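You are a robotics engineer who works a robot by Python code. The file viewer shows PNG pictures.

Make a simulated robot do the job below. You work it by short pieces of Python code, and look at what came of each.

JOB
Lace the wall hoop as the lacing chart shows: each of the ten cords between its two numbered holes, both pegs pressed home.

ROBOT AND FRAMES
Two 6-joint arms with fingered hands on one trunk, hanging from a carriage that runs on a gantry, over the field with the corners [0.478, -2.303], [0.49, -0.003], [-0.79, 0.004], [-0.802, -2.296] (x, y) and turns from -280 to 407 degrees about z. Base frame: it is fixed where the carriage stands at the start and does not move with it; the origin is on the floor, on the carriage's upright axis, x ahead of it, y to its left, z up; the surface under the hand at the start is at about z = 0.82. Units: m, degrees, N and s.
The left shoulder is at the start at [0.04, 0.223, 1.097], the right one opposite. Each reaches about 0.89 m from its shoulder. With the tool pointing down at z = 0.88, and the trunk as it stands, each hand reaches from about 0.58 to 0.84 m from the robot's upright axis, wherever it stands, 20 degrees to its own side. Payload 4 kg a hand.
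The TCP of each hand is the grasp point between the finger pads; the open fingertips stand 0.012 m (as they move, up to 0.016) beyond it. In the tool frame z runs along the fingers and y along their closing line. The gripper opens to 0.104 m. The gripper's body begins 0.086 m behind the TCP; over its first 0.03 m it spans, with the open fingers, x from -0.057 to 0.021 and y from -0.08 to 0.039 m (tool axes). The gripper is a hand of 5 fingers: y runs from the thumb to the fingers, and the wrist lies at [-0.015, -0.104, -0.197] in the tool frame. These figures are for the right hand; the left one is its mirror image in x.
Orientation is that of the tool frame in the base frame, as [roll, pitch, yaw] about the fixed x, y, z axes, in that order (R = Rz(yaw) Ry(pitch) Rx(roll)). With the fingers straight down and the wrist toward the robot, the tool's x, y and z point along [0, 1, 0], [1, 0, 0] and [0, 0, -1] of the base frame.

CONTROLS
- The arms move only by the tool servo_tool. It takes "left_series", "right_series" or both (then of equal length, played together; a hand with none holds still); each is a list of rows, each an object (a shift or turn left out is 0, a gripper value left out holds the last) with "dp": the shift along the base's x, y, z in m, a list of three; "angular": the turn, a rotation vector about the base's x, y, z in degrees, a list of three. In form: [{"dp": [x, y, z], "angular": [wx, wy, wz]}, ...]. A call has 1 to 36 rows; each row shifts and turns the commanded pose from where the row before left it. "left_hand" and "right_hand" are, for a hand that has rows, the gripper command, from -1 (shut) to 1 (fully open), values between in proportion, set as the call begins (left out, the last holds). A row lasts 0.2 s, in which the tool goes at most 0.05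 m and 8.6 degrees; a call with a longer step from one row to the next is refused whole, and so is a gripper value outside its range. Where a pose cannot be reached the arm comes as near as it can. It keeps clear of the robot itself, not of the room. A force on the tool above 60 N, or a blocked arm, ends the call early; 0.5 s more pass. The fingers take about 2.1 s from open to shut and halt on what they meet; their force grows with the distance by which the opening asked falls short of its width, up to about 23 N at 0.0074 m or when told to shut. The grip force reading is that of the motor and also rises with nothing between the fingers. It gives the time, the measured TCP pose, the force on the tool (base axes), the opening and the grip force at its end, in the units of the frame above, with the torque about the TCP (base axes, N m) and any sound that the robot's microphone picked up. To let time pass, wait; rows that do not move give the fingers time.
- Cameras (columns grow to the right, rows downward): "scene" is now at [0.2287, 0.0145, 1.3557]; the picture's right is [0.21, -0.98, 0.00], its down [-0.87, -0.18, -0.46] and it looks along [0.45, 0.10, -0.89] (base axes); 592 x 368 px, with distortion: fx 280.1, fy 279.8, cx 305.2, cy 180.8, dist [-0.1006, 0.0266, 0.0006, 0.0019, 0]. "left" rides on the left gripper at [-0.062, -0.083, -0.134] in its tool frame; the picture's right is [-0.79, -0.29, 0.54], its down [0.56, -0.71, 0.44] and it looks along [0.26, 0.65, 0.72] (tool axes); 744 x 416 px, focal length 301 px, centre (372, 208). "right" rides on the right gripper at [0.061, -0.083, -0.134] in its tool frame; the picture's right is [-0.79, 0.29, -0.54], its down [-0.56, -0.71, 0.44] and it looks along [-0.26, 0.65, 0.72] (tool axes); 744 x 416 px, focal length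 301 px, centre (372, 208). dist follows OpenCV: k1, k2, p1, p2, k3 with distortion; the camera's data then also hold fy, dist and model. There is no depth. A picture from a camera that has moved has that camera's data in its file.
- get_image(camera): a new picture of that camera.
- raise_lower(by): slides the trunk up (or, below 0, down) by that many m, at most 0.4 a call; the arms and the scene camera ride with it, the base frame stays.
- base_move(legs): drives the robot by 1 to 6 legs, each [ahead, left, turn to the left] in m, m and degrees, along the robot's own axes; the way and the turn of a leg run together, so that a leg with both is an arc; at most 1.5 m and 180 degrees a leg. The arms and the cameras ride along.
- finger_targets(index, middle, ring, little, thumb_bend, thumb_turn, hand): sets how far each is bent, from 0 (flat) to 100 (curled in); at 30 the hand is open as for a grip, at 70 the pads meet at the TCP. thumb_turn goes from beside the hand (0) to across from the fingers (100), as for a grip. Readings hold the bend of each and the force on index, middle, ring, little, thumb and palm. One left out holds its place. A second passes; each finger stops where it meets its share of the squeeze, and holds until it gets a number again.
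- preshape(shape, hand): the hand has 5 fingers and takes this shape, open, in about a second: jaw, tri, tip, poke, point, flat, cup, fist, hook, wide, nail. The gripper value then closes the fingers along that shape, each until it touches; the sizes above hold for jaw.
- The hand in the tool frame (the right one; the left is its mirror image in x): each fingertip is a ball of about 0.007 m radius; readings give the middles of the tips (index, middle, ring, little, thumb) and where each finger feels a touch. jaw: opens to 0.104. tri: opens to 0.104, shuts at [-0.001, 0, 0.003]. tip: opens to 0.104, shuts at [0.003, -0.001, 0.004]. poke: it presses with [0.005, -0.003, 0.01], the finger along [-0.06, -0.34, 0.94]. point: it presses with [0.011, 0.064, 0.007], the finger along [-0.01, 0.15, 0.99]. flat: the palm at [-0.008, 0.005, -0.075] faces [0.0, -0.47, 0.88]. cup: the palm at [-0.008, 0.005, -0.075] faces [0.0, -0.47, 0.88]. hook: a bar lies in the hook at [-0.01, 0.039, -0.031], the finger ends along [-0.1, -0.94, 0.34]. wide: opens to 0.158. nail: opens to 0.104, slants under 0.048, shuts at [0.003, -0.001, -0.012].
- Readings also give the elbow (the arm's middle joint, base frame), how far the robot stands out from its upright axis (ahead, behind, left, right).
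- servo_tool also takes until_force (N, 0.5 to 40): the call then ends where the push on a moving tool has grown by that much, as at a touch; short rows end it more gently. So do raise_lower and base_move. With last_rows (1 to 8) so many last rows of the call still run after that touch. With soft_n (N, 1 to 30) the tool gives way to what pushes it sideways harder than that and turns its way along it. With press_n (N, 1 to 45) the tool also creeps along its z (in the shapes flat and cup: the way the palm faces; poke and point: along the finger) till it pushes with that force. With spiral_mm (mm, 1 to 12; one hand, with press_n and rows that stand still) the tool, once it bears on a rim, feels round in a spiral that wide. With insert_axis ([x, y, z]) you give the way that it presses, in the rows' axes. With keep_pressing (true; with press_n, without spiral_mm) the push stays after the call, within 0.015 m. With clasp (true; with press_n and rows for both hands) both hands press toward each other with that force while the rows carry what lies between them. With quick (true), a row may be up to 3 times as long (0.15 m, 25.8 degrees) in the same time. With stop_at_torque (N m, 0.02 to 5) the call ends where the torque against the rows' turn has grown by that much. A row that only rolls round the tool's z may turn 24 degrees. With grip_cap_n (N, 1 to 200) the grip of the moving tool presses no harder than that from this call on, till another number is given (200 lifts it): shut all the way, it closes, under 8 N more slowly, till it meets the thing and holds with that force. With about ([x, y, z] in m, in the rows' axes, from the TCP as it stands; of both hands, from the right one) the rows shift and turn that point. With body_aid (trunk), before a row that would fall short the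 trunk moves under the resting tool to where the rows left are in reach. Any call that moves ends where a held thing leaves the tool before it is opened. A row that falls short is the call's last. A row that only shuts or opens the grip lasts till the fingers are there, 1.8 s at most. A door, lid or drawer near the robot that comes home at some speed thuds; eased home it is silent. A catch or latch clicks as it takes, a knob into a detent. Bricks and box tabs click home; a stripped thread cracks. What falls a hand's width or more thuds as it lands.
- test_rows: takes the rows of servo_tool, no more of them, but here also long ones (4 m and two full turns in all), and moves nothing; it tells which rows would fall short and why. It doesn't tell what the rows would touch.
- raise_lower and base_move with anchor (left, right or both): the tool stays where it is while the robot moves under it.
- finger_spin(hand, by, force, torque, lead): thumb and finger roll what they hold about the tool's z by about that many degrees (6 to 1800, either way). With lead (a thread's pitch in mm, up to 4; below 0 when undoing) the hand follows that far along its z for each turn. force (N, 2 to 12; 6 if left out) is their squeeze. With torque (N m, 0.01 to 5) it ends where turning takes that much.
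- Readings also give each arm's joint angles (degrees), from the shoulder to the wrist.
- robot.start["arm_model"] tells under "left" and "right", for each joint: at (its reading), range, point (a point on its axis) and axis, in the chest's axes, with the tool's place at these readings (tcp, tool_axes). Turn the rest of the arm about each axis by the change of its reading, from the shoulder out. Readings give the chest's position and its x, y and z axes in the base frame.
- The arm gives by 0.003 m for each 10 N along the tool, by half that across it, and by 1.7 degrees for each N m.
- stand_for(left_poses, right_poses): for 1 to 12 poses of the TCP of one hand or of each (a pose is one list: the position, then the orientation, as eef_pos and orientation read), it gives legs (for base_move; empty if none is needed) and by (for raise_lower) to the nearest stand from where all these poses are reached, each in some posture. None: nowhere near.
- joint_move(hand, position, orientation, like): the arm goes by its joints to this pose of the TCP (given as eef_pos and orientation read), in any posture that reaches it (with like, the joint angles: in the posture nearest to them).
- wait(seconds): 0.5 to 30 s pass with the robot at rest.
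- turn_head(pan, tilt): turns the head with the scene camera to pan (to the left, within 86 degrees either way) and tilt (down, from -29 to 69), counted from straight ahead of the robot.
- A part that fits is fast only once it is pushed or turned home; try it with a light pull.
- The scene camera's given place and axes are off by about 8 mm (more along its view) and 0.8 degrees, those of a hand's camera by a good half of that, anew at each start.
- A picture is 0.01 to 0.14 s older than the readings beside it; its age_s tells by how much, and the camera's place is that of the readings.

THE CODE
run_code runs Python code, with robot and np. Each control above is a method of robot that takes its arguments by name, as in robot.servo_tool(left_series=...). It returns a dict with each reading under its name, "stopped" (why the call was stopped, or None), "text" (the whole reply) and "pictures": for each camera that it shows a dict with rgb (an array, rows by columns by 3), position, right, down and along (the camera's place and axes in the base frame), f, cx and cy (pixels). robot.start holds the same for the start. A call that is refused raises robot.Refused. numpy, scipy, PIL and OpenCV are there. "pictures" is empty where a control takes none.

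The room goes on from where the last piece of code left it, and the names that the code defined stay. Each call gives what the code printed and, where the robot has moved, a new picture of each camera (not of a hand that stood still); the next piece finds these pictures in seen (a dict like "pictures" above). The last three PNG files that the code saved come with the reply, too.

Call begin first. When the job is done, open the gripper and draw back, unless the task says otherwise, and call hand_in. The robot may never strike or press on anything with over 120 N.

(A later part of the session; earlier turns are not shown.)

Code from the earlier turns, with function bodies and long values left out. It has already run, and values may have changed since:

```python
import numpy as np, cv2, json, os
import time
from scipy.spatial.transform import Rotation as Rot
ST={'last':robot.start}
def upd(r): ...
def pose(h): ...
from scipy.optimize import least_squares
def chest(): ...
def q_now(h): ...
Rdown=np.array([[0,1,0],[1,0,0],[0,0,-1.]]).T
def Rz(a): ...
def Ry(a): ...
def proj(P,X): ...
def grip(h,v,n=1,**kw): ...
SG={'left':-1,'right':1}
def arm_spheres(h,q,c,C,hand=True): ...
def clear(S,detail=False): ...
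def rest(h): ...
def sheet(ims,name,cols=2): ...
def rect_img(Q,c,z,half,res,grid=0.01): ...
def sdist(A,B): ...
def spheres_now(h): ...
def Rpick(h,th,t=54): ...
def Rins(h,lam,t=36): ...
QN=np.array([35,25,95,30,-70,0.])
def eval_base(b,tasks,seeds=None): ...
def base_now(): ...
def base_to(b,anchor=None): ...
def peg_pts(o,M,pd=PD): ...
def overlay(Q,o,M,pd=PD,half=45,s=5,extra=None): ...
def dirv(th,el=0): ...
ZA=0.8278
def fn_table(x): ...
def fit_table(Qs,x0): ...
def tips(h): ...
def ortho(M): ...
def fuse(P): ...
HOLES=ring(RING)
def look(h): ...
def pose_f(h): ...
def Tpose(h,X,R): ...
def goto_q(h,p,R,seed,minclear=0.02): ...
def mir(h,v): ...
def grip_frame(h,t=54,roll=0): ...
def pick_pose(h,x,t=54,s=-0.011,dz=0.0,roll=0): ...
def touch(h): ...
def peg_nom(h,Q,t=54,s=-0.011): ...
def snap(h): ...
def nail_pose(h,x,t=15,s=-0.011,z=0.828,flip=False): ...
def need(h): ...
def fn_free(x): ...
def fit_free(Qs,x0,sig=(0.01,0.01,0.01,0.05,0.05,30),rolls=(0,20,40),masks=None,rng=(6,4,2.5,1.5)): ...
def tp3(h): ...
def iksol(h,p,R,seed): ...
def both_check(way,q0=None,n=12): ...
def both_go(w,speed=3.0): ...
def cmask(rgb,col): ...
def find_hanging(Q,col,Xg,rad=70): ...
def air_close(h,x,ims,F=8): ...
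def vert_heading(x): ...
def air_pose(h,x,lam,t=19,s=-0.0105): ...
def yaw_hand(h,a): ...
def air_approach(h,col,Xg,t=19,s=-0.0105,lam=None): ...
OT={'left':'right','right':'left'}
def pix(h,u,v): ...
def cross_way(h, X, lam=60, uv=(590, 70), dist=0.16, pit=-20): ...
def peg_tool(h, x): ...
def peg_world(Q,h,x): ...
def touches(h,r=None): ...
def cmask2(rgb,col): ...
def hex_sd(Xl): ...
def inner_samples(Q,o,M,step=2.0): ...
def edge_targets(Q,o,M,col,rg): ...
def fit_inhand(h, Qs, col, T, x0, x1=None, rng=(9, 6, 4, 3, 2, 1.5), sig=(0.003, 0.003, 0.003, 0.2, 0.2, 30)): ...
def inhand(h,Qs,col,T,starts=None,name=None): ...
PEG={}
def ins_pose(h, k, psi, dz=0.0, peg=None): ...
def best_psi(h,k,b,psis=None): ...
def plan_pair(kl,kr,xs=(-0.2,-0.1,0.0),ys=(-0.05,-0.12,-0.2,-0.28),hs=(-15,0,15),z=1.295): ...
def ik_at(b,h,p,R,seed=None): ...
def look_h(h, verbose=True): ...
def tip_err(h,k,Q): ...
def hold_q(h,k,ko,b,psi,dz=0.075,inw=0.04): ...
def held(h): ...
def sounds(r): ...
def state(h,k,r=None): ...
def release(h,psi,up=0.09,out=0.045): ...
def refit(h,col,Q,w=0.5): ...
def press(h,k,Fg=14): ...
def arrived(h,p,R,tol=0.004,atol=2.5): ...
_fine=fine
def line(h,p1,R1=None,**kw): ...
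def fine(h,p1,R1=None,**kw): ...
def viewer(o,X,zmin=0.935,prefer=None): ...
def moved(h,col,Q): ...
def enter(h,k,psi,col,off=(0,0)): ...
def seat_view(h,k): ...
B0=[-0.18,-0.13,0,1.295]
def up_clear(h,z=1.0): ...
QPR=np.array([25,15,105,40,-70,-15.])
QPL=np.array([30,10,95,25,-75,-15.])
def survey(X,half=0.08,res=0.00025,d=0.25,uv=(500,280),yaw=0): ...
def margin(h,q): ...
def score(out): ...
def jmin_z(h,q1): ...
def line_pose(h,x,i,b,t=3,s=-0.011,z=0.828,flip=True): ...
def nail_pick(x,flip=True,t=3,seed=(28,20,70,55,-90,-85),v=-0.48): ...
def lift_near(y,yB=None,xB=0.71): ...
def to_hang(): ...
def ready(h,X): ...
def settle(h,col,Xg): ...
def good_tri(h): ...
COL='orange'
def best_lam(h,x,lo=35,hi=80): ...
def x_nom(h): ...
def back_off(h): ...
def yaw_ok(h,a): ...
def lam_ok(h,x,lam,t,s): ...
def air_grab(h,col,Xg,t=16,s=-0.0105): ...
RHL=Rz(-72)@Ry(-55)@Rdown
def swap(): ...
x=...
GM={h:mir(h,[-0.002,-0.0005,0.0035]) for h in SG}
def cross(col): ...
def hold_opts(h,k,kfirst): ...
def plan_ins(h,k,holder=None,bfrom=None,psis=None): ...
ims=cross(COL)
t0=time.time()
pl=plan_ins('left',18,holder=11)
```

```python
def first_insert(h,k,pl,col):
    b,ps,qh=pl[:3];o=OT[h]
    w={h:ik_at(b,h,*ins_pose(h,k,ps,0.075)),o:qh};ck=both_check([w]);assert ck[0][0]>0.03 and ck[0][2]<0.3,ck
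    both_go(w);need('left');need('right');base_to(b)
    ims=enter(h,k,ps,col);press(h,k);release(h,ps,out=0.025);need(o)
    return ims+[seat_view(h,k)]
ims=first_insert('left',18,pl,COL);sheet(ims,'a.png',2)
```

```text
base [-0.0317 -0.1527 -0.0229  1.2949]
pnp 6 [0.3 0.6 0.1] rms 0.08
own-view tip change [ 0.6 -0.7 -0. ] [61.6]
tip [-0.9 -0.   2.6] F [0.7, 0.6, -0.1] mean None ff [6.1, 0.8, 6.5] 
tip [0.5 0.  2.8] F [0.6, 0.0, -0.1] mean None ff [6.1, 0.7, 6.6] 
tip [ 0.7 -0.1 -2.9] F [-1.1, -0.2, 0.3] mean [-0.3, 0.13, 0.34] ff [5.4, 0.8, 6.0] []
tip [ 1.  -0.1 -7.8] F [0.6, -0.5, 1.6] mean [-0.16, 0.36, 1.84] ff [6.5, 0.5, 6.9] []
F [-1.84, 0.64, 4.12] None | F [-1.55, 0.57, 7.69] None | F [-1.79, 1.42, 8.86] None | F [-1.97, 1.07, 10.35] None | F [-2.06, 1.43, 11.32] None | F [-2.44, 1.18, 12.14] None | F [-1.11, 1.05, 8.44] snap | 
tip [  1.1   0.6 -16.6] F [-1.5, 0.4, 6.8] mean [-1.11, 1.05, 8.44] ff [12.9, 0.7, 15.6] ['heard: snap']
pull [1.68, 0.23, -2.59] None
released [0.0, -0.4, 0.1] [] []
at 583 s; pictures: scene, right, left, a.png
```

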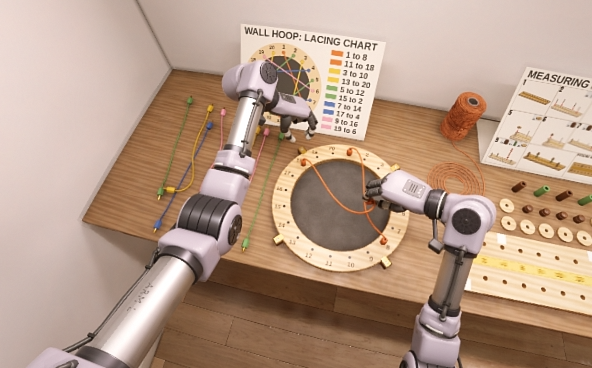

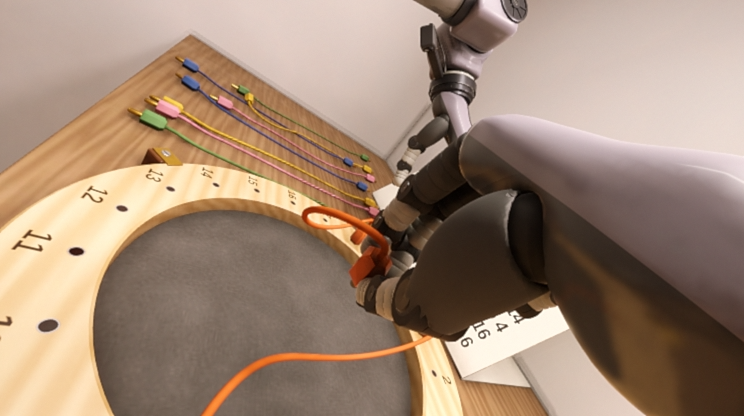

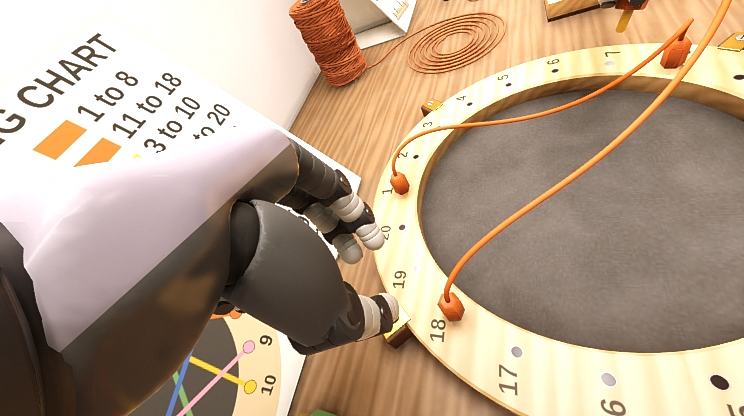

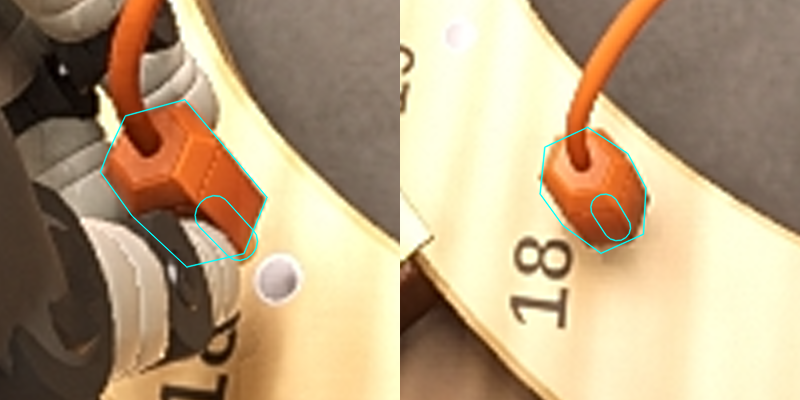

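```python
def shift_base_holding(h,k,kfirst,b1,depth=0):
    b0=base_now();b1=np.array(b1,float)
    if np.hypot(*(b1-b0)[:2])<0.02: return
    p0,R0=pose(h);opts=[(-2,p0,R0)]+hold_opts(h,k,kfirst);best=None;Sh=spheres_now(OT[h])
    for pen,p,R in opts:
        s=min(score(eval_base(b0+(b1-b0)*t,[(h,p,R)])) for t in(0,0.5,1))
        if s>3 and (best is None or min(s,8)-pen-10*np.linalg.norm(p-p0)>best[0]): best=(min(s,8)-pen-10*np.linalg.norm(p-p0),p,R)
    if best is None:
        assert depth<2,'no common pose'
        shift_base_holding(h,k,kfirst,(b0+b1)/2,depth+1);return shift_base_holding(h,k,kfirst,b1,depth+1)
    _,p,R=best
    if p is not p0:
        q=iksol(h,p,R,q_now(h));assert both_check([{h:q}])[0][0]>0.03;line(h,p,R,step=0.015,astep=4)
    # the free arm rides along: check it
    o=OT[h];c,C=chest()
    for t in(0.5,1):
        bb=b0+(b1-b0)*t;cc=np.array([bb[0],bb[1],bb[3]]);So=arm_spheres(o,q_now(o),cc,np.eye(3))
        assert clear(So)>0.03 and sdist(So,arm_spheres(h,ik_at(bb,h,p,R),cc,np.eye(3)))>0.03,'free arm'
    base_to(b1[:3],anchor=h);need(h)
def park(h):
    p,R=pose(h);q={'left':QPL,'right':QPR}[h]+np.array([0,6,0,0,0,0]);assert jmin_z(h,q)>0.93 and both_check([{h:q}])[0][0]>0.03
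    both_go({h:q})
def second_insert(h,k,kfirst,col,view=True):
    o=OT[h];park(o);b,ps,s=plan_ins(h,k);print(b,ps,s)
    shift_base_holding(h,k,kfirst,b)
    p,R=ins_pose(h,k,ps,0.06);u=HOLES[kfirst-1]-HOLES[k-1];u/=np.linalg.norm(u)
    line(h,p+u*0.012,R,step=0.015,astep=4);line(h,*ins_pose(h,k,ps,0.028),step=0.01);need(h);ims=[]
    if view:
        Q=look_h(h);x,d=moved(h,col,Q)
        if d>0.0015 or view=='always':
            q=viewer(o,HOLES[k-1]+[0,0,0.048],prefer=ps+SG[h]*100,zmin=0.945);both_go({o:q});rest(o)
            PEG[h],ims=inhand(h,[look_h(h),look_h(o)],col,touches(h),starts=[PEG[h],x])
    ims+=enter(h,k,ps,col);press(h,k);release(h,ps,out=0.03)
    return ims+[seat_view(h,k)]
ims=second_insert('right',11,18,COL);sheet(ims,'a.png',len(ims))
```

```text
(np.float64(-0.22807814330556164), -0.005, 0, 1.295) 45 15
base [-0.1297 -0.078  -0.0172  1.2939]
base [-0.2255 -0.0079 -0.0172  1.2942]
pnp 7 [-0.8  1.4  0.2] rms 0.03
own-view tip change [ 1.  -0.6  0.6] [59.7]
pnp 7 [-1.   1.7 -0. ] rms 0.02
own-view tip change [ 0.7 -0.8  0.5] [58.4]
tip [-0.  -0.9  3. ] F [0.1, 0.3, -0.4] mean None ff [6.5, 1.1, 6.9] 
tip [-0.7 -0.1  2.9] F [0.1, -0.5, 0.2] mean None ff [6.5, 1.0, 6.8] 
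tip [-0.1 -0.2 -2.6] F [1.2, -0.2, 0.3] mean [0.19, -0.35, 0.31] ff [6.3, 1.6, 6.9] []
tip [ 0.6 -0.5 -8.7] F [0.1, -0.1, 2.6] mean [-0.11, 0.09, 2.89] ff [9.0, 2.0, 9.1] []
F [-0.73, 0.26, 5.66] None | F [-1.26, -0.16, 7.6] None | F [-2.14, -1.05, 10.24] None | F [-2.44, -1.4, 10.07] snap | 
tip [  0.3  -0.9 -13.8] F [-2.1, -1.9, 6.4] mean [-2.44, -1.4, 10.07] ff [12.9, 1.3, 13.8] ['heard: snap']
pull [0.42, -0.49, -2.21] None
released [-0.6, 0.0, 0.9] [] []
at 616 s; pictures: scene, right, left, a.png
```

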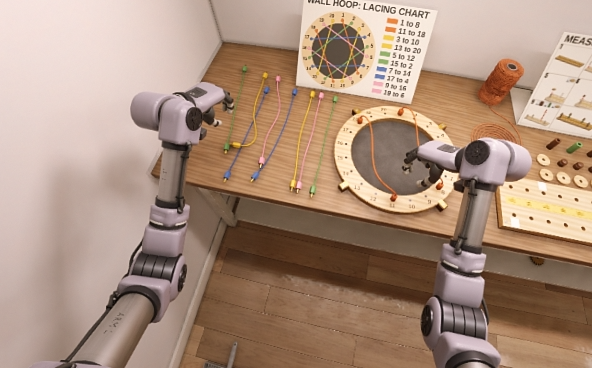

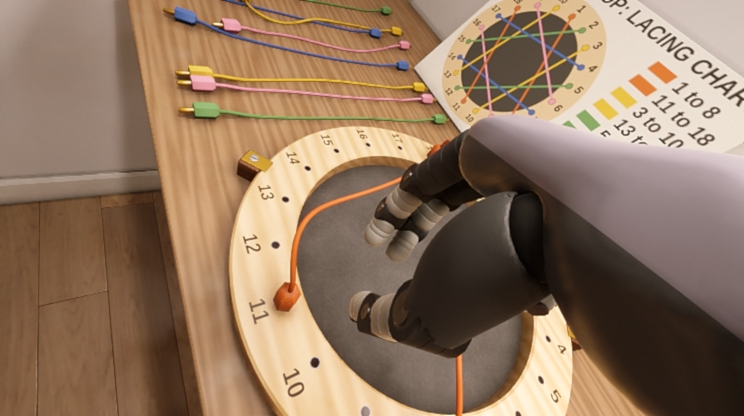

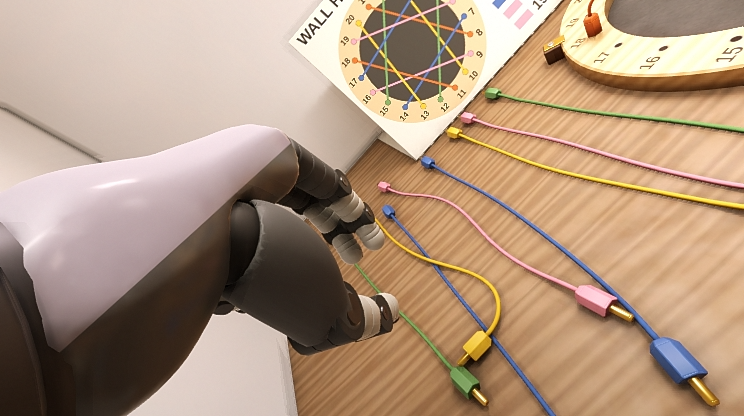

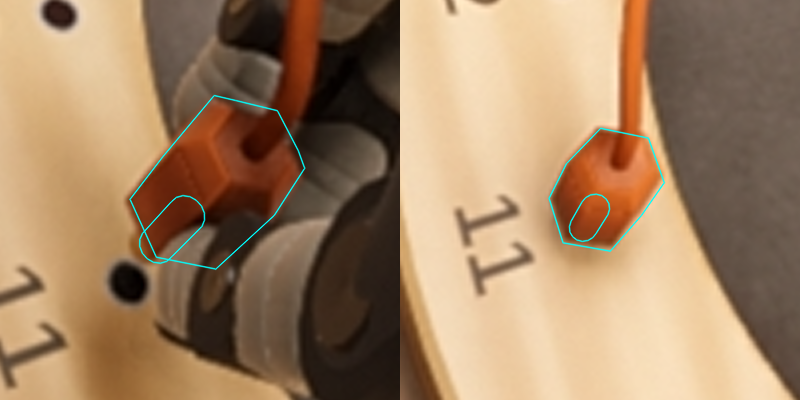

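```python
def home():
    park('right');park('left');base_to(B0)
    upd(robot.preshape(shape='nail',hand='left'));grip('left',-0.48,3)
home();COL='yellow';Q=survey([0.44,0.335],0.07,0.00025,0.25)
```

```text
base [-0.1815 -0.1274 -0.0286  1.2937]
at 626 s; pictures: scene, right, left, a.png
```

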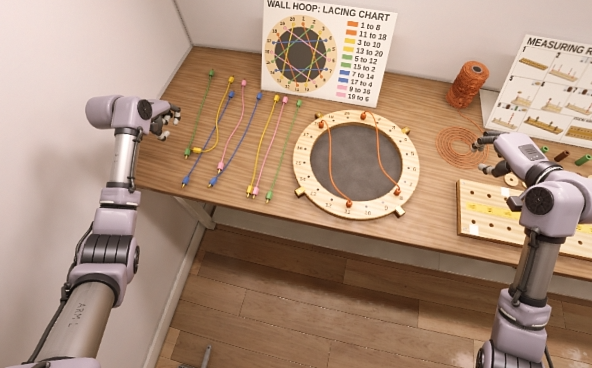

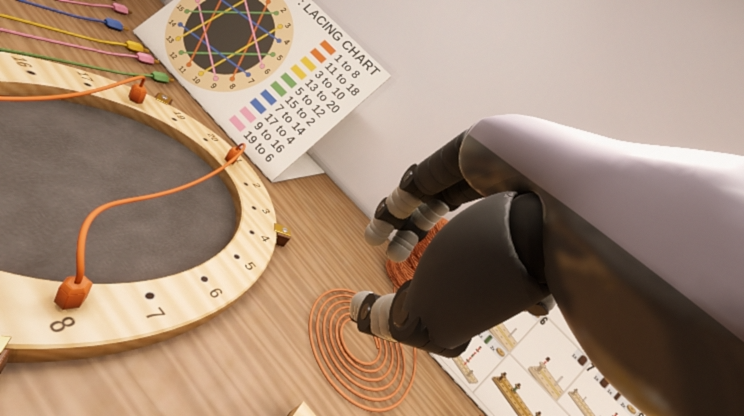

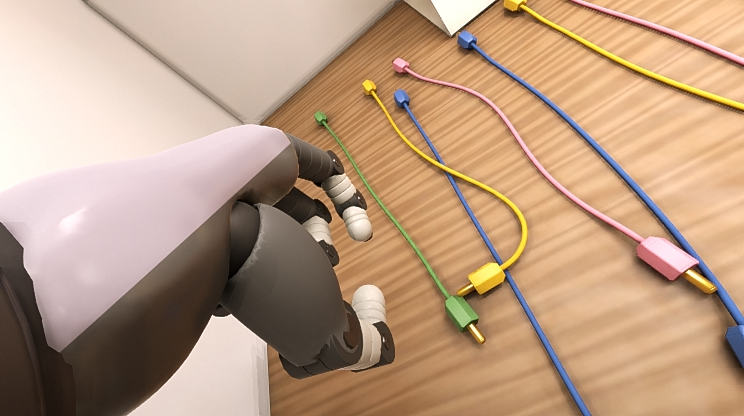

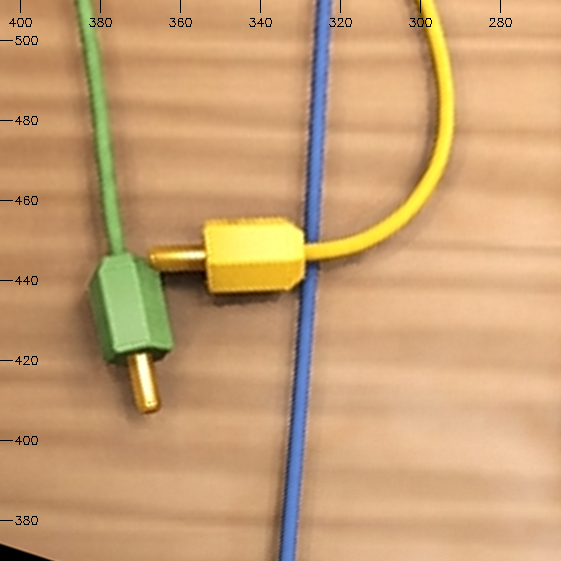

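```python
def lift_path(way):
    for p,yaw,pit in way:
        line('left',p,Rz(yaw)@Ry(pit)@Rdown,step=0.014,astep=4);need('left')
def to_hang(flip=True):
    off=RHL@np.array([0.02 if flip else -0.02,0,-0.012]);p=np.array([0.49-off[0],-0.17-off[1],1.31])
    if not flip: p[0]-=0.015
    line('left',p,RHL,step=0.018,astep=4);need('left');X=p+off;X[2]=0.972;return X
def grab_retry(h,col,X,s=-0.0115):
    for it in range(3):
        ims=air_grab(h,col,X,s=s);upd(robot.wait(seconds=1.0));r=ST['last'];T=np.array(r[h+'_fingertips']);tt=touches(h)
        ok=good_tri(h) and T[0,1]-T[4,1]>0.0225
        if ok: return ims[-2:]
        print('regrip');tp3(h);p,R=pose(h);X=p+R@GM[h];back_off(h);need(OT[h])
    raise Exception('no good grip')
xA=fit_table([Q],[0.4455,0.353,91])
ims=[nail_pick(xA,flip=False,seed=(30,25,70,20,-75,0))]
lift_path([([0.50,0.335,0.96],-10,-10),([0.575,0.335,1.10],-15,-35),([0.59,0.335,1.22],-20,-50),([0.55,0.30,1.31],-30,-55)])
X=to_hang(False);print(X);ready('right',X)
ims+=grab_retry('right',COL,X);sheet(ims,'a.png',3)
```

```text
peg [ 0.4458  0.3532 92.2761] 79 0.23 0.95
STOPPED stopped in row 10 (left hand): the force on the tool changed by as much as was asked; the commanded pose now lies on the row's line, as far along as the tool got
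down [ 1.   0.7 -0.6] ['left_touch: [-, -, -, -, [-0.0045, -0.018, -0.0046]]']
[74.0, 99.0, 100.0, 100.0, 50.0, 100.0] (array([-0.0074,  0.0114, -0.0119]), array([ 0.0003, -0.0163, -0.0145])) w 0.0127 ff [3.3, 0.0, 0.1, 0.0, 6.2, 0.0] gf 5.0
[74.0, 99.0, 100.0, 100.0, 50.0, 100.0] (array([-0.0074,  0.0114, -0.0119]), array([ 0.0003, -0.0163, -0.0145])) w 0.0123 ff [3.4, 0.0, 0.0, 0.1, 3.6, 0.0] gf 4.7
['left_touch: [[-0.0053, 0.0053, -0.0137], -, -, -, [-0.0018, -0.0094, -0.0139]]']
STOPPED stopped in row 11 (left hand): the held thing left the tool; the commanded pose is now the measured one
Traceback (most recent call last):
  File "code91", line 19, in <module>
    X=to_hang(False);print(X);ready('right',X)
  File "code91", line 8, in to_hang
    line('left',p,RHL,step=0.018,astep=4);need('left');X=p+off;X[2]=0.972;return X
    ~~~~^^^^^^^^^^^^^^^^^^^^^^^^^^^^^^^^^
  File "code71", line 9, in line
    elif 'until_force' not in kw: raise Exception('stopped')
                                  ^^^^^^^^^^^^^^^^^^^^^^^^^^
Exception: stopped
at 648 s; pictures: scene, left
```

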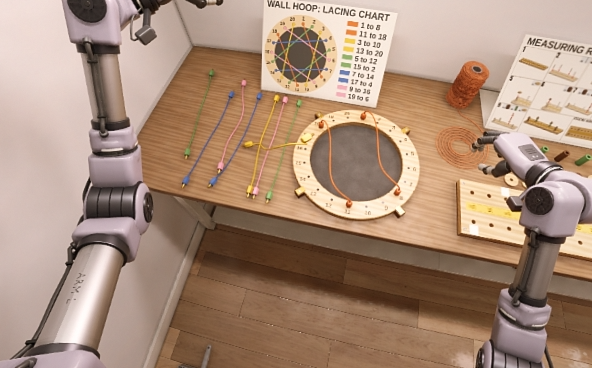

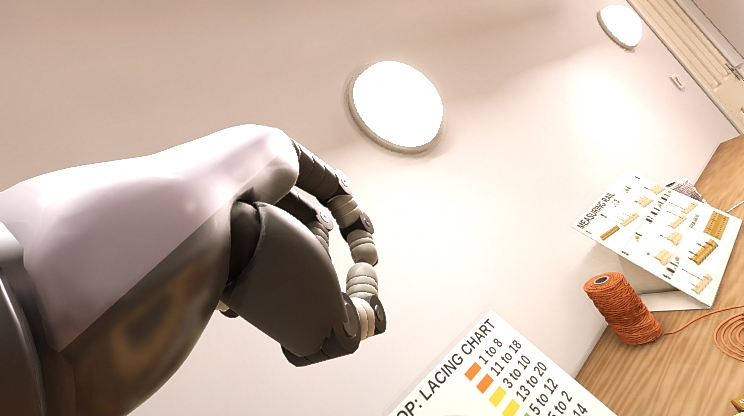

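```python
print(ST['last'].get('heard'));grip('left',-0.48,3,grip_cap_n=200)
goto_q('left',[0.47,0.17,1.03],Rz(-10)@Ry(-10)@Rdown,QN);rest('left');Q=look_h('left')
sheet([rect_img(Q,[0.53,0.08],ZA,0.16,0.0004,grid=0.04)],'a.png',1)
```

```text
thud, thud
at 655 s; pictures: scene, left, a.png
```

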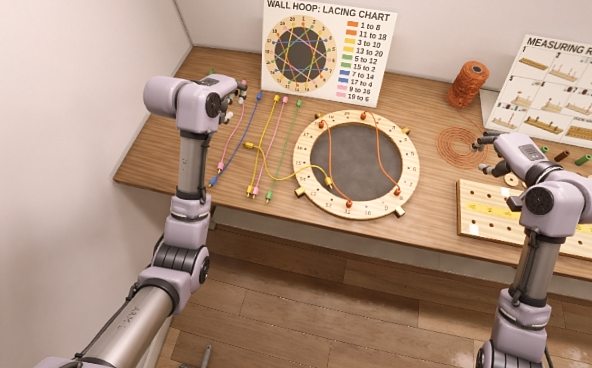

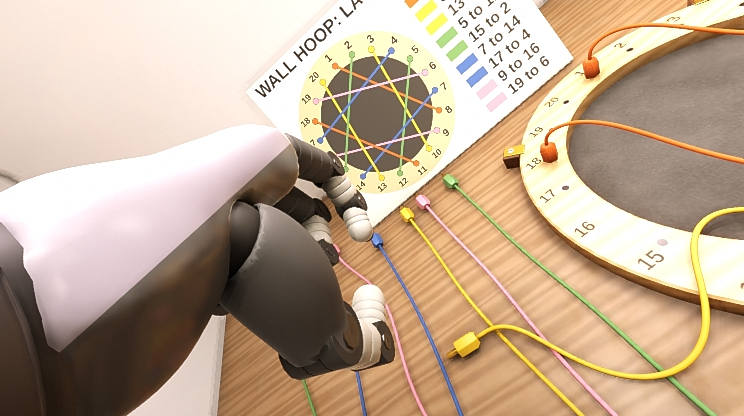

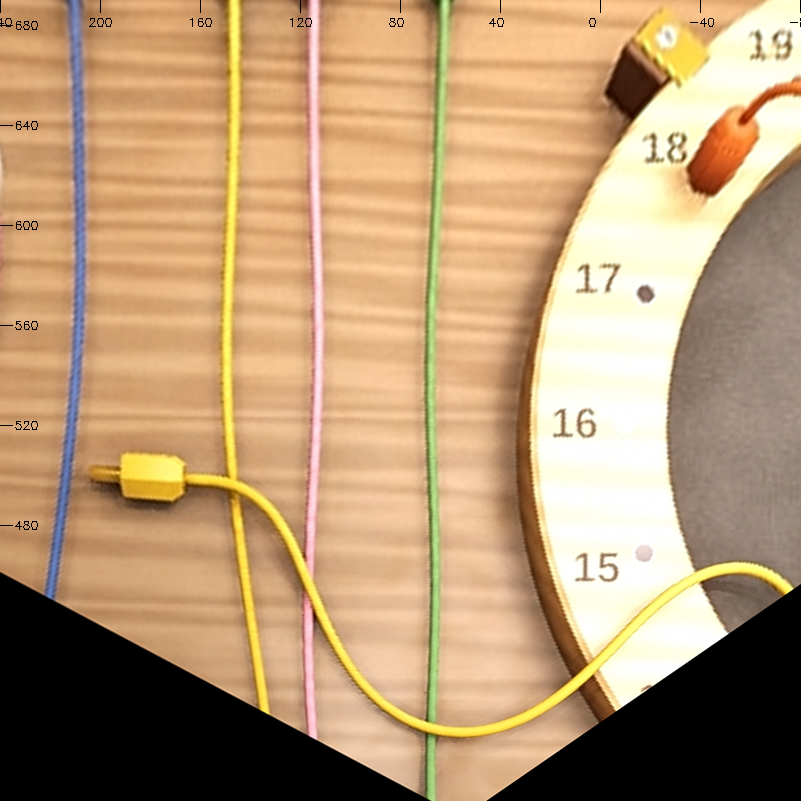

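```python
old=ims[0];Q=survey([0.50,0.18],0.05,0.00025,0.23)
xA=fit_table([Q],[0.499,0.191,87])
sheet([old,overlay(Q,*fn_table(xA),half=45,s=3)],'b.png',2)
```

```text
peg [ 0.501   0.1909 85.7202] 89 0.01 1.0
at 658 s; pictures: scene, left, a.png, b.png
```

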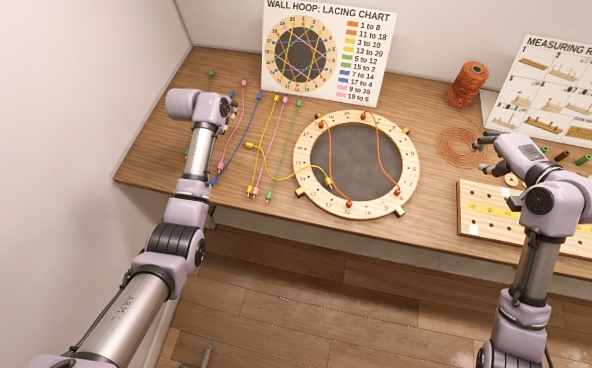

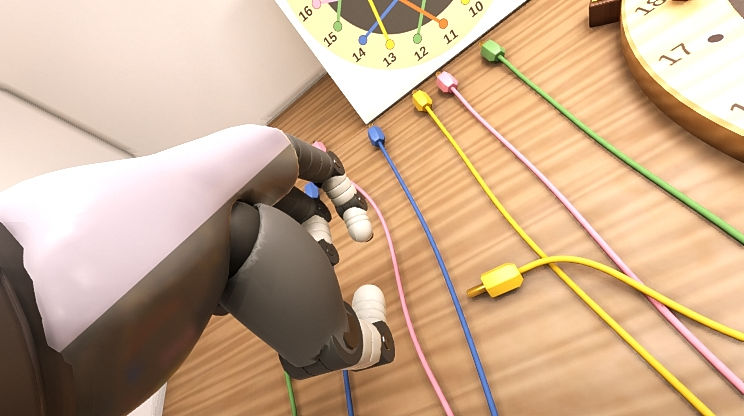

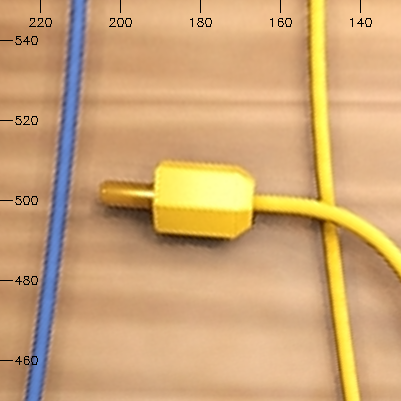

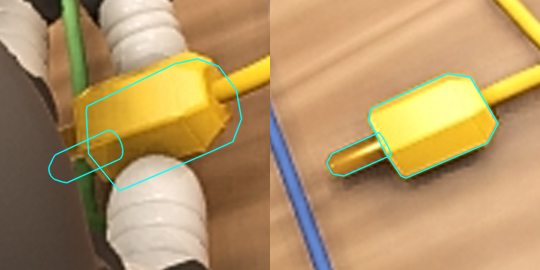

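```python
def fit_general(Q,col,o0,M0,T,sig=(0.003,0.003,0.003,0.2,0.2,0.5),starts=None,rng=(7,5,3,2,1.5)):
    # o0,M0: peg in the tool frame; turns are about the peg's middle, in the peg's own axes
    sig=np.array(sig);mid=o0-M0[:,2]*0.011
    def F(x):
        M=M0@Rot.from_rotvec([x[3],x[4],0]).as_matrix()@Rz(np.degrees(x[5]));return mid+x[:3]+M[:,2]*0.011,M
    def W(x):
        o,M=F(x);return Q['tp']+Q['tR']@o,Q['tR']@M
    out=[]
    for x in (starts or [np.r_[0,0,dz,0,0,rl] for dz in(0,-0.003) for rl in(0,0.35,-0.35)]):
        for rg in rng:
            t=edge_targets(Q,*W(x),col,rg)
            def res(x):
                S,tg,w=t;B,Pn=peg_pts(*W(x));u=proj(Q,np.r_[B,Pn]);off=(S[:,0]*len(B)).astype(int)
                pt=u[S[:,1].astype(int)+off]*(1-S[:,3:4])+u[S[:,2].astype(int)+off]*S[:,3:4]
                e=((pt-tg)*S[:,6:8]).sum(1);c=max(0.6,rg/3);o,M=F(x)
                return np.r_[w*np.sign(e)*np.sqrt(np.log1p((e/c)**2))*c/0.8,hex_sd((T-o)@M)/0.001 if len(T) else [],x/sig]
            x=least_squares(res,x,x_scale=sig,max_nfev=6).x
        t=edge_targets(Q,*W(x),col,1.5);out.append((float((t[2]*np.exp(-0.5*(np.linalg.norm(t[1]-t[0][:,4:6],axis=1)/0.5)**2)).sum()),x))
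    sc,x=max(out,key=lambda a:a[0]);return F(x)+(sc,)
NP={}
def nail_seat(col,starts=None):
    Q=look('left');T=touches('left');o,M,sc=fit_general(Q,col,NP['o'],NP['M'],T,starts=starts);NP['o'],NP['M']=o,M
    i,b=tips('left');m=(i+b)/2;g=(i-b)/np.linalg.norm(i-b);d=M[:,2];n=np.cross(d,g);n*=np.sign(n[2])/np.linalg.norm(n)
    s=(m-o)@d;off=(o+d*s-m)@n;ang=np.degrees(np.arctan2(g@M[:,1],g@M[:,0]))%60
    print('seat: s %.1f off %.1f roll %.0f axis %s score %.0f w %.4f ff %s'%(s*1000,off*1000,ang,d.round(2),sc,ST['last']['left_grip_width'],ST['last']['left_finger forces'][0]))
    return overlay(Q,Q['tp']+Q['tR']@o,Q['tR']@M,half=45,s=3),s,off
def nail_pick(x,col,flip=True,t=3,seed=(28,20,70,55,-90,-85),pn=2):
    h='left';p,R=nail_pose(h,x,t=t,flip=flip)
    goto_q(h,p+[0,0,0.05],R,seed,0.005)
    fine(h,p+[0,0,0.016],R,step=0.012,pad=1)
    fine(h,p+[0,0,-0.002],R,step=0.002,until_force=2.5);e=(pose_f(h)[0]-p)*1000;print('down',e.round(1),touch(h))
    if e[2]>2.0:
        fine(h,p+[0,0,-0.002],R,step=0.001,until_force=2.5);e=(pose_f(h)[0]-p)*1000;print('down',e.round(1),touch(h))
        assert e[2]<2.0,'stopped high'
    grip(h,-1,6,grip_cap_n=5,press_n=pn)
    p1,R1=pose_f(h);o,M,_=fn_table(x);NP['o'],NP['M']=R1.T@(o-p1),R1.T@M
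    u=-dirv(x[2]);_fine(h,p1+u*0.003+[0,0,0.025],step=0.006,pad=3);print(touch(h));need(h)
    return nail_seat(col)
im,s_,off=nail_pick(xA,COL,flip=False,seed=(30,10,80,10,-75,0));ims=[im]
upd(robot.wait(seconds=5));ims.append(nail_seat(COL,[np.zeros(6)])[0]);sheet(ims,'a.png',2)
```

```text
down [-1.7  0.8 -0.4] ['left_touch: [-, -, -, -, [-0.0051, -0.0171, -0.005]]']
['left_touch: [[-0.0061, 0.0059, -0.0136], -, -, -, [-0.0024, -0.0107, -0.0112]]']
seat: s -10.9 off 0.7 roll 6 axis [ 0.99  0.15 -0.02] score 76 w 0.0131 ff 4.3
seat: s -10.6 off 0.3 roll 7 axis [0.99 0.16 0.01] score 73 w 0.0129 ff 4.3
at 672 s; pictures: scene, left, a.png
```

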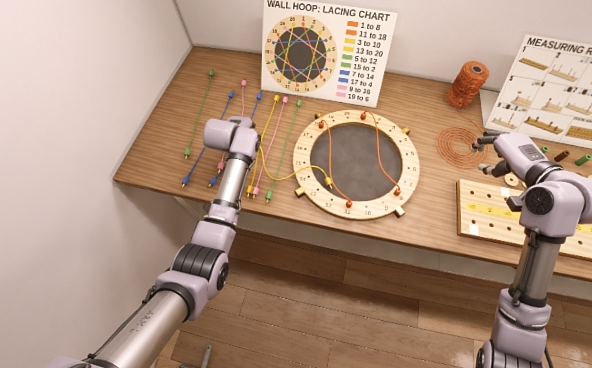

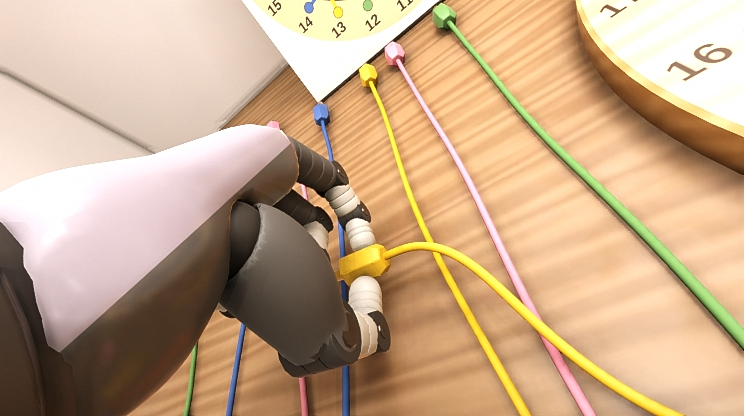

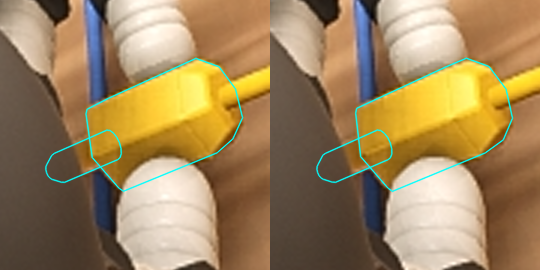

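```python
def lift_path(way,col):
    ims=[]
    for p,yaw,pit in way:
        line('left',p,Rz(yaw)@Ry(pit)@Rdown,step=0.014,astep=4);need('left')
        im,s,off=nail_seat(col,[np.zeros(6),np.r_[0,0,0,0,0,0.35],np.r_[0,0,0,0,0,-0.35]]);ims.append(im)
        if abs(off)>0.003 or not -0.017<s<-0.004: sheet(ims,'a.png',len(ims));raise Exception('peg creeping')
    return ims
ims=lift_path([([0.49,0.13,0.97],-20,-10),([0.46,0.03,1.11],-45,-35),([0.45,-0.06,1.24],-60,-50)],COL)
sheet(ims,'a.png',3)
```

```text
seat: s -10.3 off -0.2 roll 6 axis [0.98 0.2  0.03] score 70 w 0.0129 ff 4.2
seat: s -10.9 off 0.4 roll 8 axis [0.98 0.18 0.02] score 68 w 0.0129 ff 4.2
seat: s -11.2 off 1.0 roll 6 axis [0.98 0.22 0.05] score 53 w 0.0129 ff 3.8
at 680 s; pictures: scene, left, a.png
```

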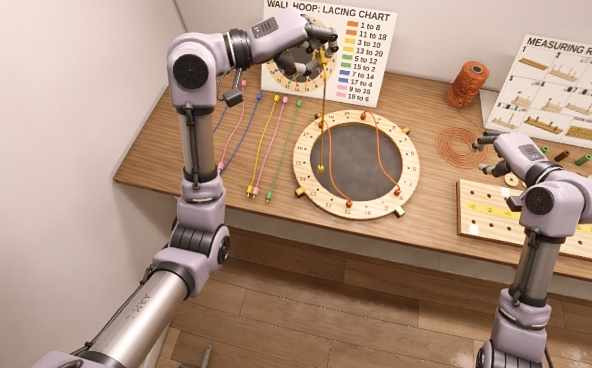

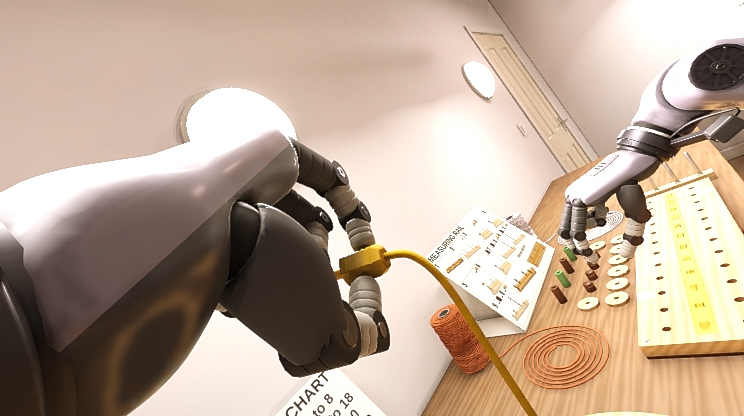

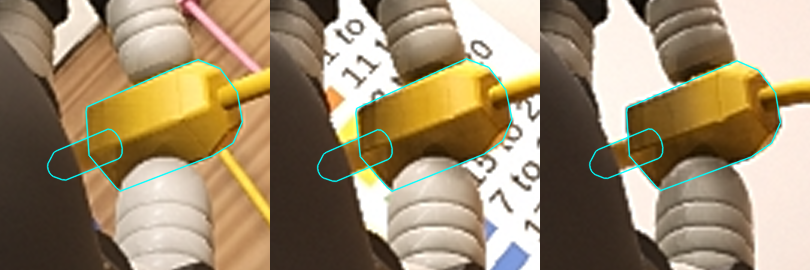

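```python
def to_hang(flip=True):
    off=RHL@np.array([0.02 if flip else -0.03,0,-0.012]);p=np.array([0.49-off[0],-0.17-off[1],1.31])
    if not flip: p[0]-=0.02
    line('left',p,RHL,step=0.014,astep=4);need('left');X=p+off;X[2]=0.972;return X
line('left',[0.46,-0.08,1.31],Rz(-62)@Ry(-55)@Rdown,step=0.012);X=to_hang(False);print(X);ready('right',X)
ims=grab_retry('right',COL,X);sheet(ims,'a.png',2)
```

```text
[ 0.47  -0.17   0.972]
seen [ 0.4628 -0.1737  0.9581 -0.0171  0.0672  3.1005] 0.06 0.99 -36 -66 -48.0 -1
far [ 0.4627 -0.1739  0.9584 -0.0163  0.0693  3.6666] 0.07 0.99 lam -48.0 (-48.0, -0.3253354474304757)
mid [ 0.4638 -0.1751  0.9576 -0.0131  0.0518  4.4741] 0.04 1.0
near [ 0.4632 -0.1759  0.9575 -0.013   0.0351  4.5857] 0.02 1.0 err [0.1707 0.9603 0.0806]
right w 0.0071 ff [4.9, 0.1, 5.4] gf 8.3 tips [[7.2, 15.2, 3.9], [-9.9, -1.6, 1.4], [0.0, -9.5, 1.5]] ['right_touch: [[0.0051, 0.0102, 0.0028], -, -, -, [0.0008, -0.005, 0.0027]]']
at 703 s; pictures: scene, right, left, a.png
```

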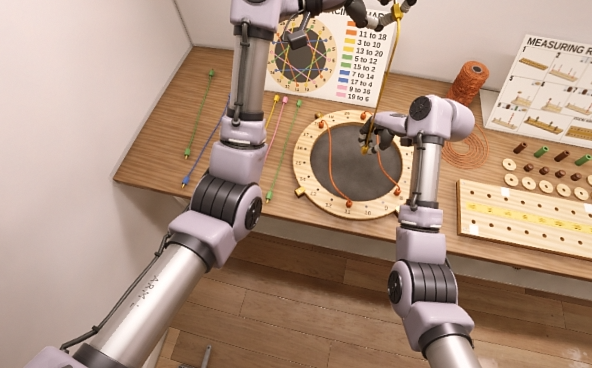

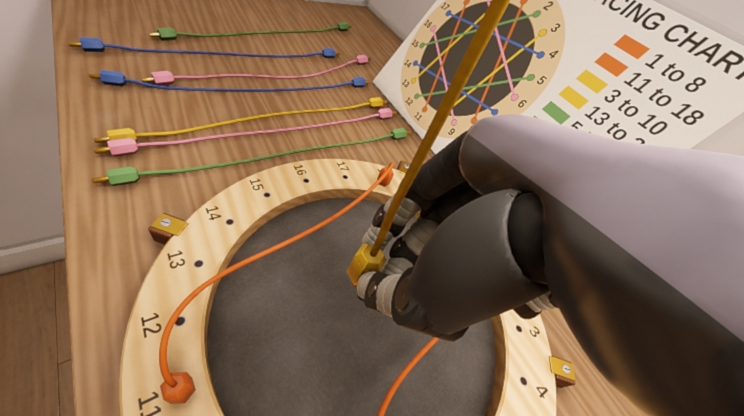

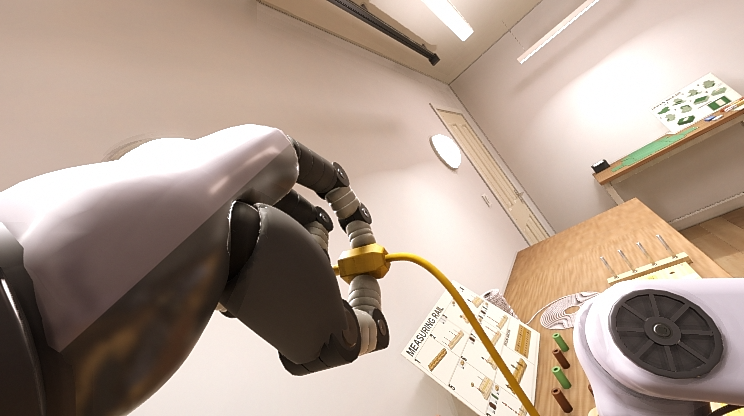

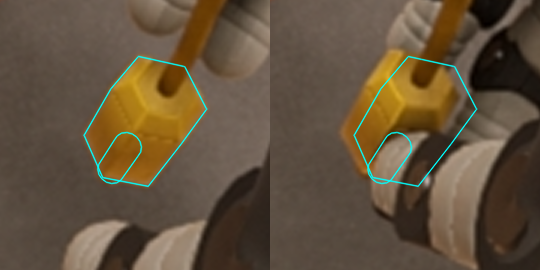

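```python
def tri_seat(h,col):
    Q=look(h);T=touches(h);rl=47 if h=='left' else 13;x0=x_nom(h);best=[]
    for a in(0,0.003*SG[h]):
        for y in(0,0.002):
            xx=x0.copy();xx[5]=rl;x,sc,_=fit_inhand(h,[Q],col,T,xx,xx+np.r_[a,y,0,0,0,0],rng=(6,4,2.5,1.5),sig=(0.003,0.003,0.0015,0.15,0.1,20));best.append((sc[0],x))
    sc,x=max(best,key=lambda a:a[0]);o,M=peg_tool(h,x);i,b=tips(h);m=(i+b)/2;g=(i-b)/np.linalg.norm(i-b);d=M[:,2];n=np.cross(g,d);n/=np.linalg.norm(n)
    s=(m-o)@d;off=(o+d*s-m)@n*SG[h]
    print('tri seat: s %.1f off %.1f roll %.0f tilt %s score %.0f gap %.1f'%(s*1000,off*1000,np.degrees(np.arctan2(g@M[:,1],g@M[:,0]))%60,np.degrees(np.arctan(x[3:5])).round(0),sc,np.linalg.norm(i-b)*1000))
    return overlay(Q,*peg_world(Q,h,x),half=45,s=3),s,off,x
tp3('right');im,s_,off,x=tri_seat('right',COL);sheet([im],'a.png',1)
```

```text
right w 0.0071 ff [4.9, 0.0, 5.4] gf 7.8 tips [[7.2, 15.2, 3.9], [-9.9, -1.6, 1.4], [0.0, -9.5, 1.5]] ['right_touch: [[0.0049, 0.0102, 0.0027], -, -, -, [0.0004, -0.0046, 0.0031]]']
tri seat: s -14.1 off 2.5 roll 32 tilt [-19.   3.] score 49 gap 25.8
at 703 s; pictures: a.png
```

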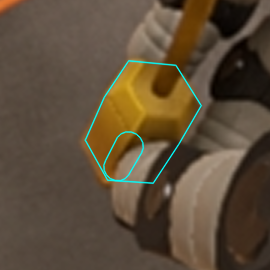

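```python
GM={h:mir(h,[-0.0033,-0.0008,0.0035]) for h in SG};SHAPE='tip'
def x_nom(h): return np.r_[mir(h,[-0.0033,-0.0005,0.004]),-SG[h]*np.tan(np.radians(16)),0,0]
def ready(h,X):
    upd(robot.preshape(shape=SHAPE,hand=h));grip(h,-0.25,2,grip_cap_n=200);lam=-SG[h]*55
    goto_q(h,np.array(X)+dirv(lam)*0.08+[0,0,-0.005],Rins(h,lam,19),[52,-5,60,28,-78,-15])
def grab_retry(h,col,X,s=-0.011):
    for it in range(3):
        ims=air_grab(h,col,X,t=15,s=s);upd(robot.wait(seconds=0.7))
        if held(h):
            im,s_,off,x=tri_seat(h,col);i,b=tips(h);PEG[h]=x
            if abs(off)<0.002 and np.linalg.norm(i-b)>0.0235 and -0.016<s_<-0.007: return [ims[-2],im]
        print('regrip');tp3(h);p,R=pose(h);X=p+R@GM[h];back_off(h);need(OT[h])
    raise Exception('no good grip')
back_off('right');need('left');upd(robot.preshape(shape='tip',hand='right'));grip('right',-0.25,2)
ims=grab_retry('right',COL,[0.463,-0.175,0.969]);ims.append(nail_seat(COL,[np.zeros(6),np.r_[0,0,0,0,0,0.35],np.r_[0,0,0,0,0,-0.35]])[0]);sheet(ims,'a.png',3)
```

```text
seen [ 0.4623 -0.1746  0.9598 -0.0016  0.0877  1.4721] 0.1 0.93 -36 -66 -45.0 0
far [ 0.4625 -0.1741  0.9587 -0.027   0.0512  3.0441] 0.1 0.93 lam -45.0 (-47.0, 0.04670379892424137)
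mid [ 0.4631 -0.1735  0.9577 -0.0144  0.0569  4.0176] 0.03 1.0
near [ 0.4637 -0.1738  0.9574 -0.0094  0.0508  3.9843] 0.03 1.0 err [ 0.3989  0.2582 -0.5718]
right w 0.0111 ff [7.0, 0.0, 6.9] gf 8.0 tips [[6.3, 11.5, 4.0], [-9.7, -2.7, -57.4], [-0.7, -13.5, 2.8]] ['right_touch: [[0.0055, 0.007, 0.0037], -, -, -, [0.0007, -0.008, 0.0026]]']
tri seat: s -13.7 off -0.9 roll 33 tilt [-18.   4.] score 49 gap 26.6
seat: s -7.9 off -2.4 roll 25 axis [0.89 0.39 0.23] score 30 w 0.0101 ff 4.3
at 719 s; pictures: scene, right, a.png
```

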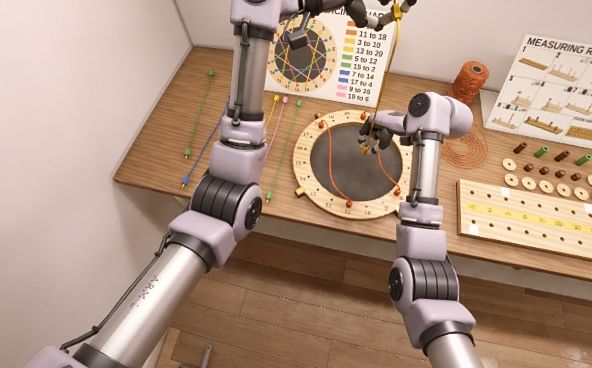

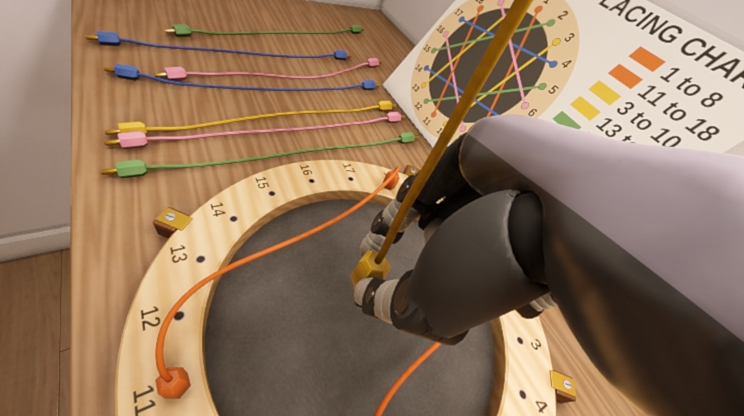

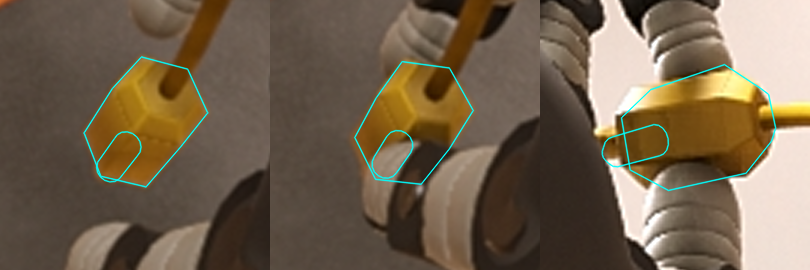

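```python
def swap(flip=True):
    W=[{'left':iksol('left',[0.49,-0.03,1.17],Rz(-55)@Ry(-45)@Rdown,[39,4,99,57,-71,-32]),'right':iksol('right',[0.51,-0.22,1.13],Rz(50)@Ry(-40)@Rdown,[41,0,92,51,-72,-36])},
       {'left':iksol('left',[0.46 if flip else 0.49,-0.03,1.06],Rz(-55)@Ry(-20)@Rdown,[41,-5,90,38,-90,-37]),'right':iksol('right',[0.495,-0.08,1.31],Rpick('right',40,50),[80,-14,60,55,-104,-102])}]
    p,R=pose('left');line('left',p+[0,0.02,-0.05])
    ck=both_check(W);assert min(c[0] for c in ck)>0.04 and max(c[2] for c in ck)<0.315,ck
    for w in W: both_go(w);need('left');need('right')
    line('left',[0.45 if flip else 0.485,-0.075,1.015],step=0.015);need('right')
    grip('left',-0.3,2,grip_cap_n=200)
    p,R=pose('left');line('left',p+[-0.01 if flip else 0.01,0.07,0.01],step=0.02);need('right')
XL=np.array([0.468,-0.10,0.976])
swap(False);ready('left',XL);need('right')
ims=grab_retry('left',COL,XL);im,_,_,_=tri_seat('right',COL)
ims2=cross(COL);sheet([cv2.resize(i,(300,300)) for i in ims[1:]+ims2],'a.png',5)
pl=plan_ins('left',10,holder=3);print(pl,plan_ins('right',3,bfrom=pl[0]))
```

```text
seen [ 0.4698 -0.1005  0.9628  0.0214 -0.0121 17.9622] 0.03 1.0 36 54 36.0 10
yaw 12 -16 12
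seen [ 0.4697 -0.1002  0.9632  0.0221 -0.0126 17.6103] 0.04 1.0 36 54 36.0 10
yaw -28 -28 0
still swinging?
seen [ 0.4699 -0.1007  0.9625  0.0214 -0.0095 17.9685] 0.03 1.0 36 54 36.0 10
far [ 0.4699 -0.1007  0.9626  0.0232 -0.0085 18.2459] 0.03 1.0 lam 36.0 (72.0, -13.759155368550296)
mid [ 0.4695 -0.1009  0.9627  0.0212 -0.0074 18.6936] 0.03 1.0
near [ 0.4696 -0.1023  0.9629  0.0226 -0.0096 19.0298] 0.04 1.0 err [ 0.7706 -0.9955 -0.2829]
left w 0.0124 ff [7.3, 0.0, 7.1] gf 8.0 tips [[-7.0, 11.9, 3.7], [9.6, -2.9, -57.9], [1.0, -12.9, 3.2]] ['left_touch: [[-0.006, 0.0069, 0.0037], -, -, -, [-0.0016, -0.0078, 0.0036]]']
tri seat: s -11.9 off -1.8 roll 36 tilt [15.  5.] score 55 gap 26.1
tri seat: s -11.7 off 0.9 roll 40 tilt [-26.  -2.] score 29 gap 24.9
left mid [-0.9  1.3  5.7] tilt [10.9  2.3] roll 43 off [ 0.2  0.1 -0.1] score [42.  93.5] tip [ 3.9  2.3 30.2] next [135, 134, 131, 88] touch [-1.4  1.3]
right mid [ 1.6 -1.2  6.3] tilt [-14.9   1.4] roll 12 off [-0.1 -0.2  0.3] score [ 33.1 108.9] tip [-4.9 -0.6 30.5] next [142, 141, 141, 141] touch [ 1.2 -0.8]
((np.float64(-0.16056034934641944), np.float64(-0.40125944918323736), 0, 1.295), -30, array([ 56.4035, -10.8697,  39.4694,  53.5729, -67.5329, -71.0731]), 14, 9, array([ 0.5439, -0.3623,  0.9585])) ((np.float64(0.0009032012919247823), np.float64(-0.06768969689027987), 0, 1.295), 30, 19)
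at 774 s; pictures: scene, right, left, a.png
```

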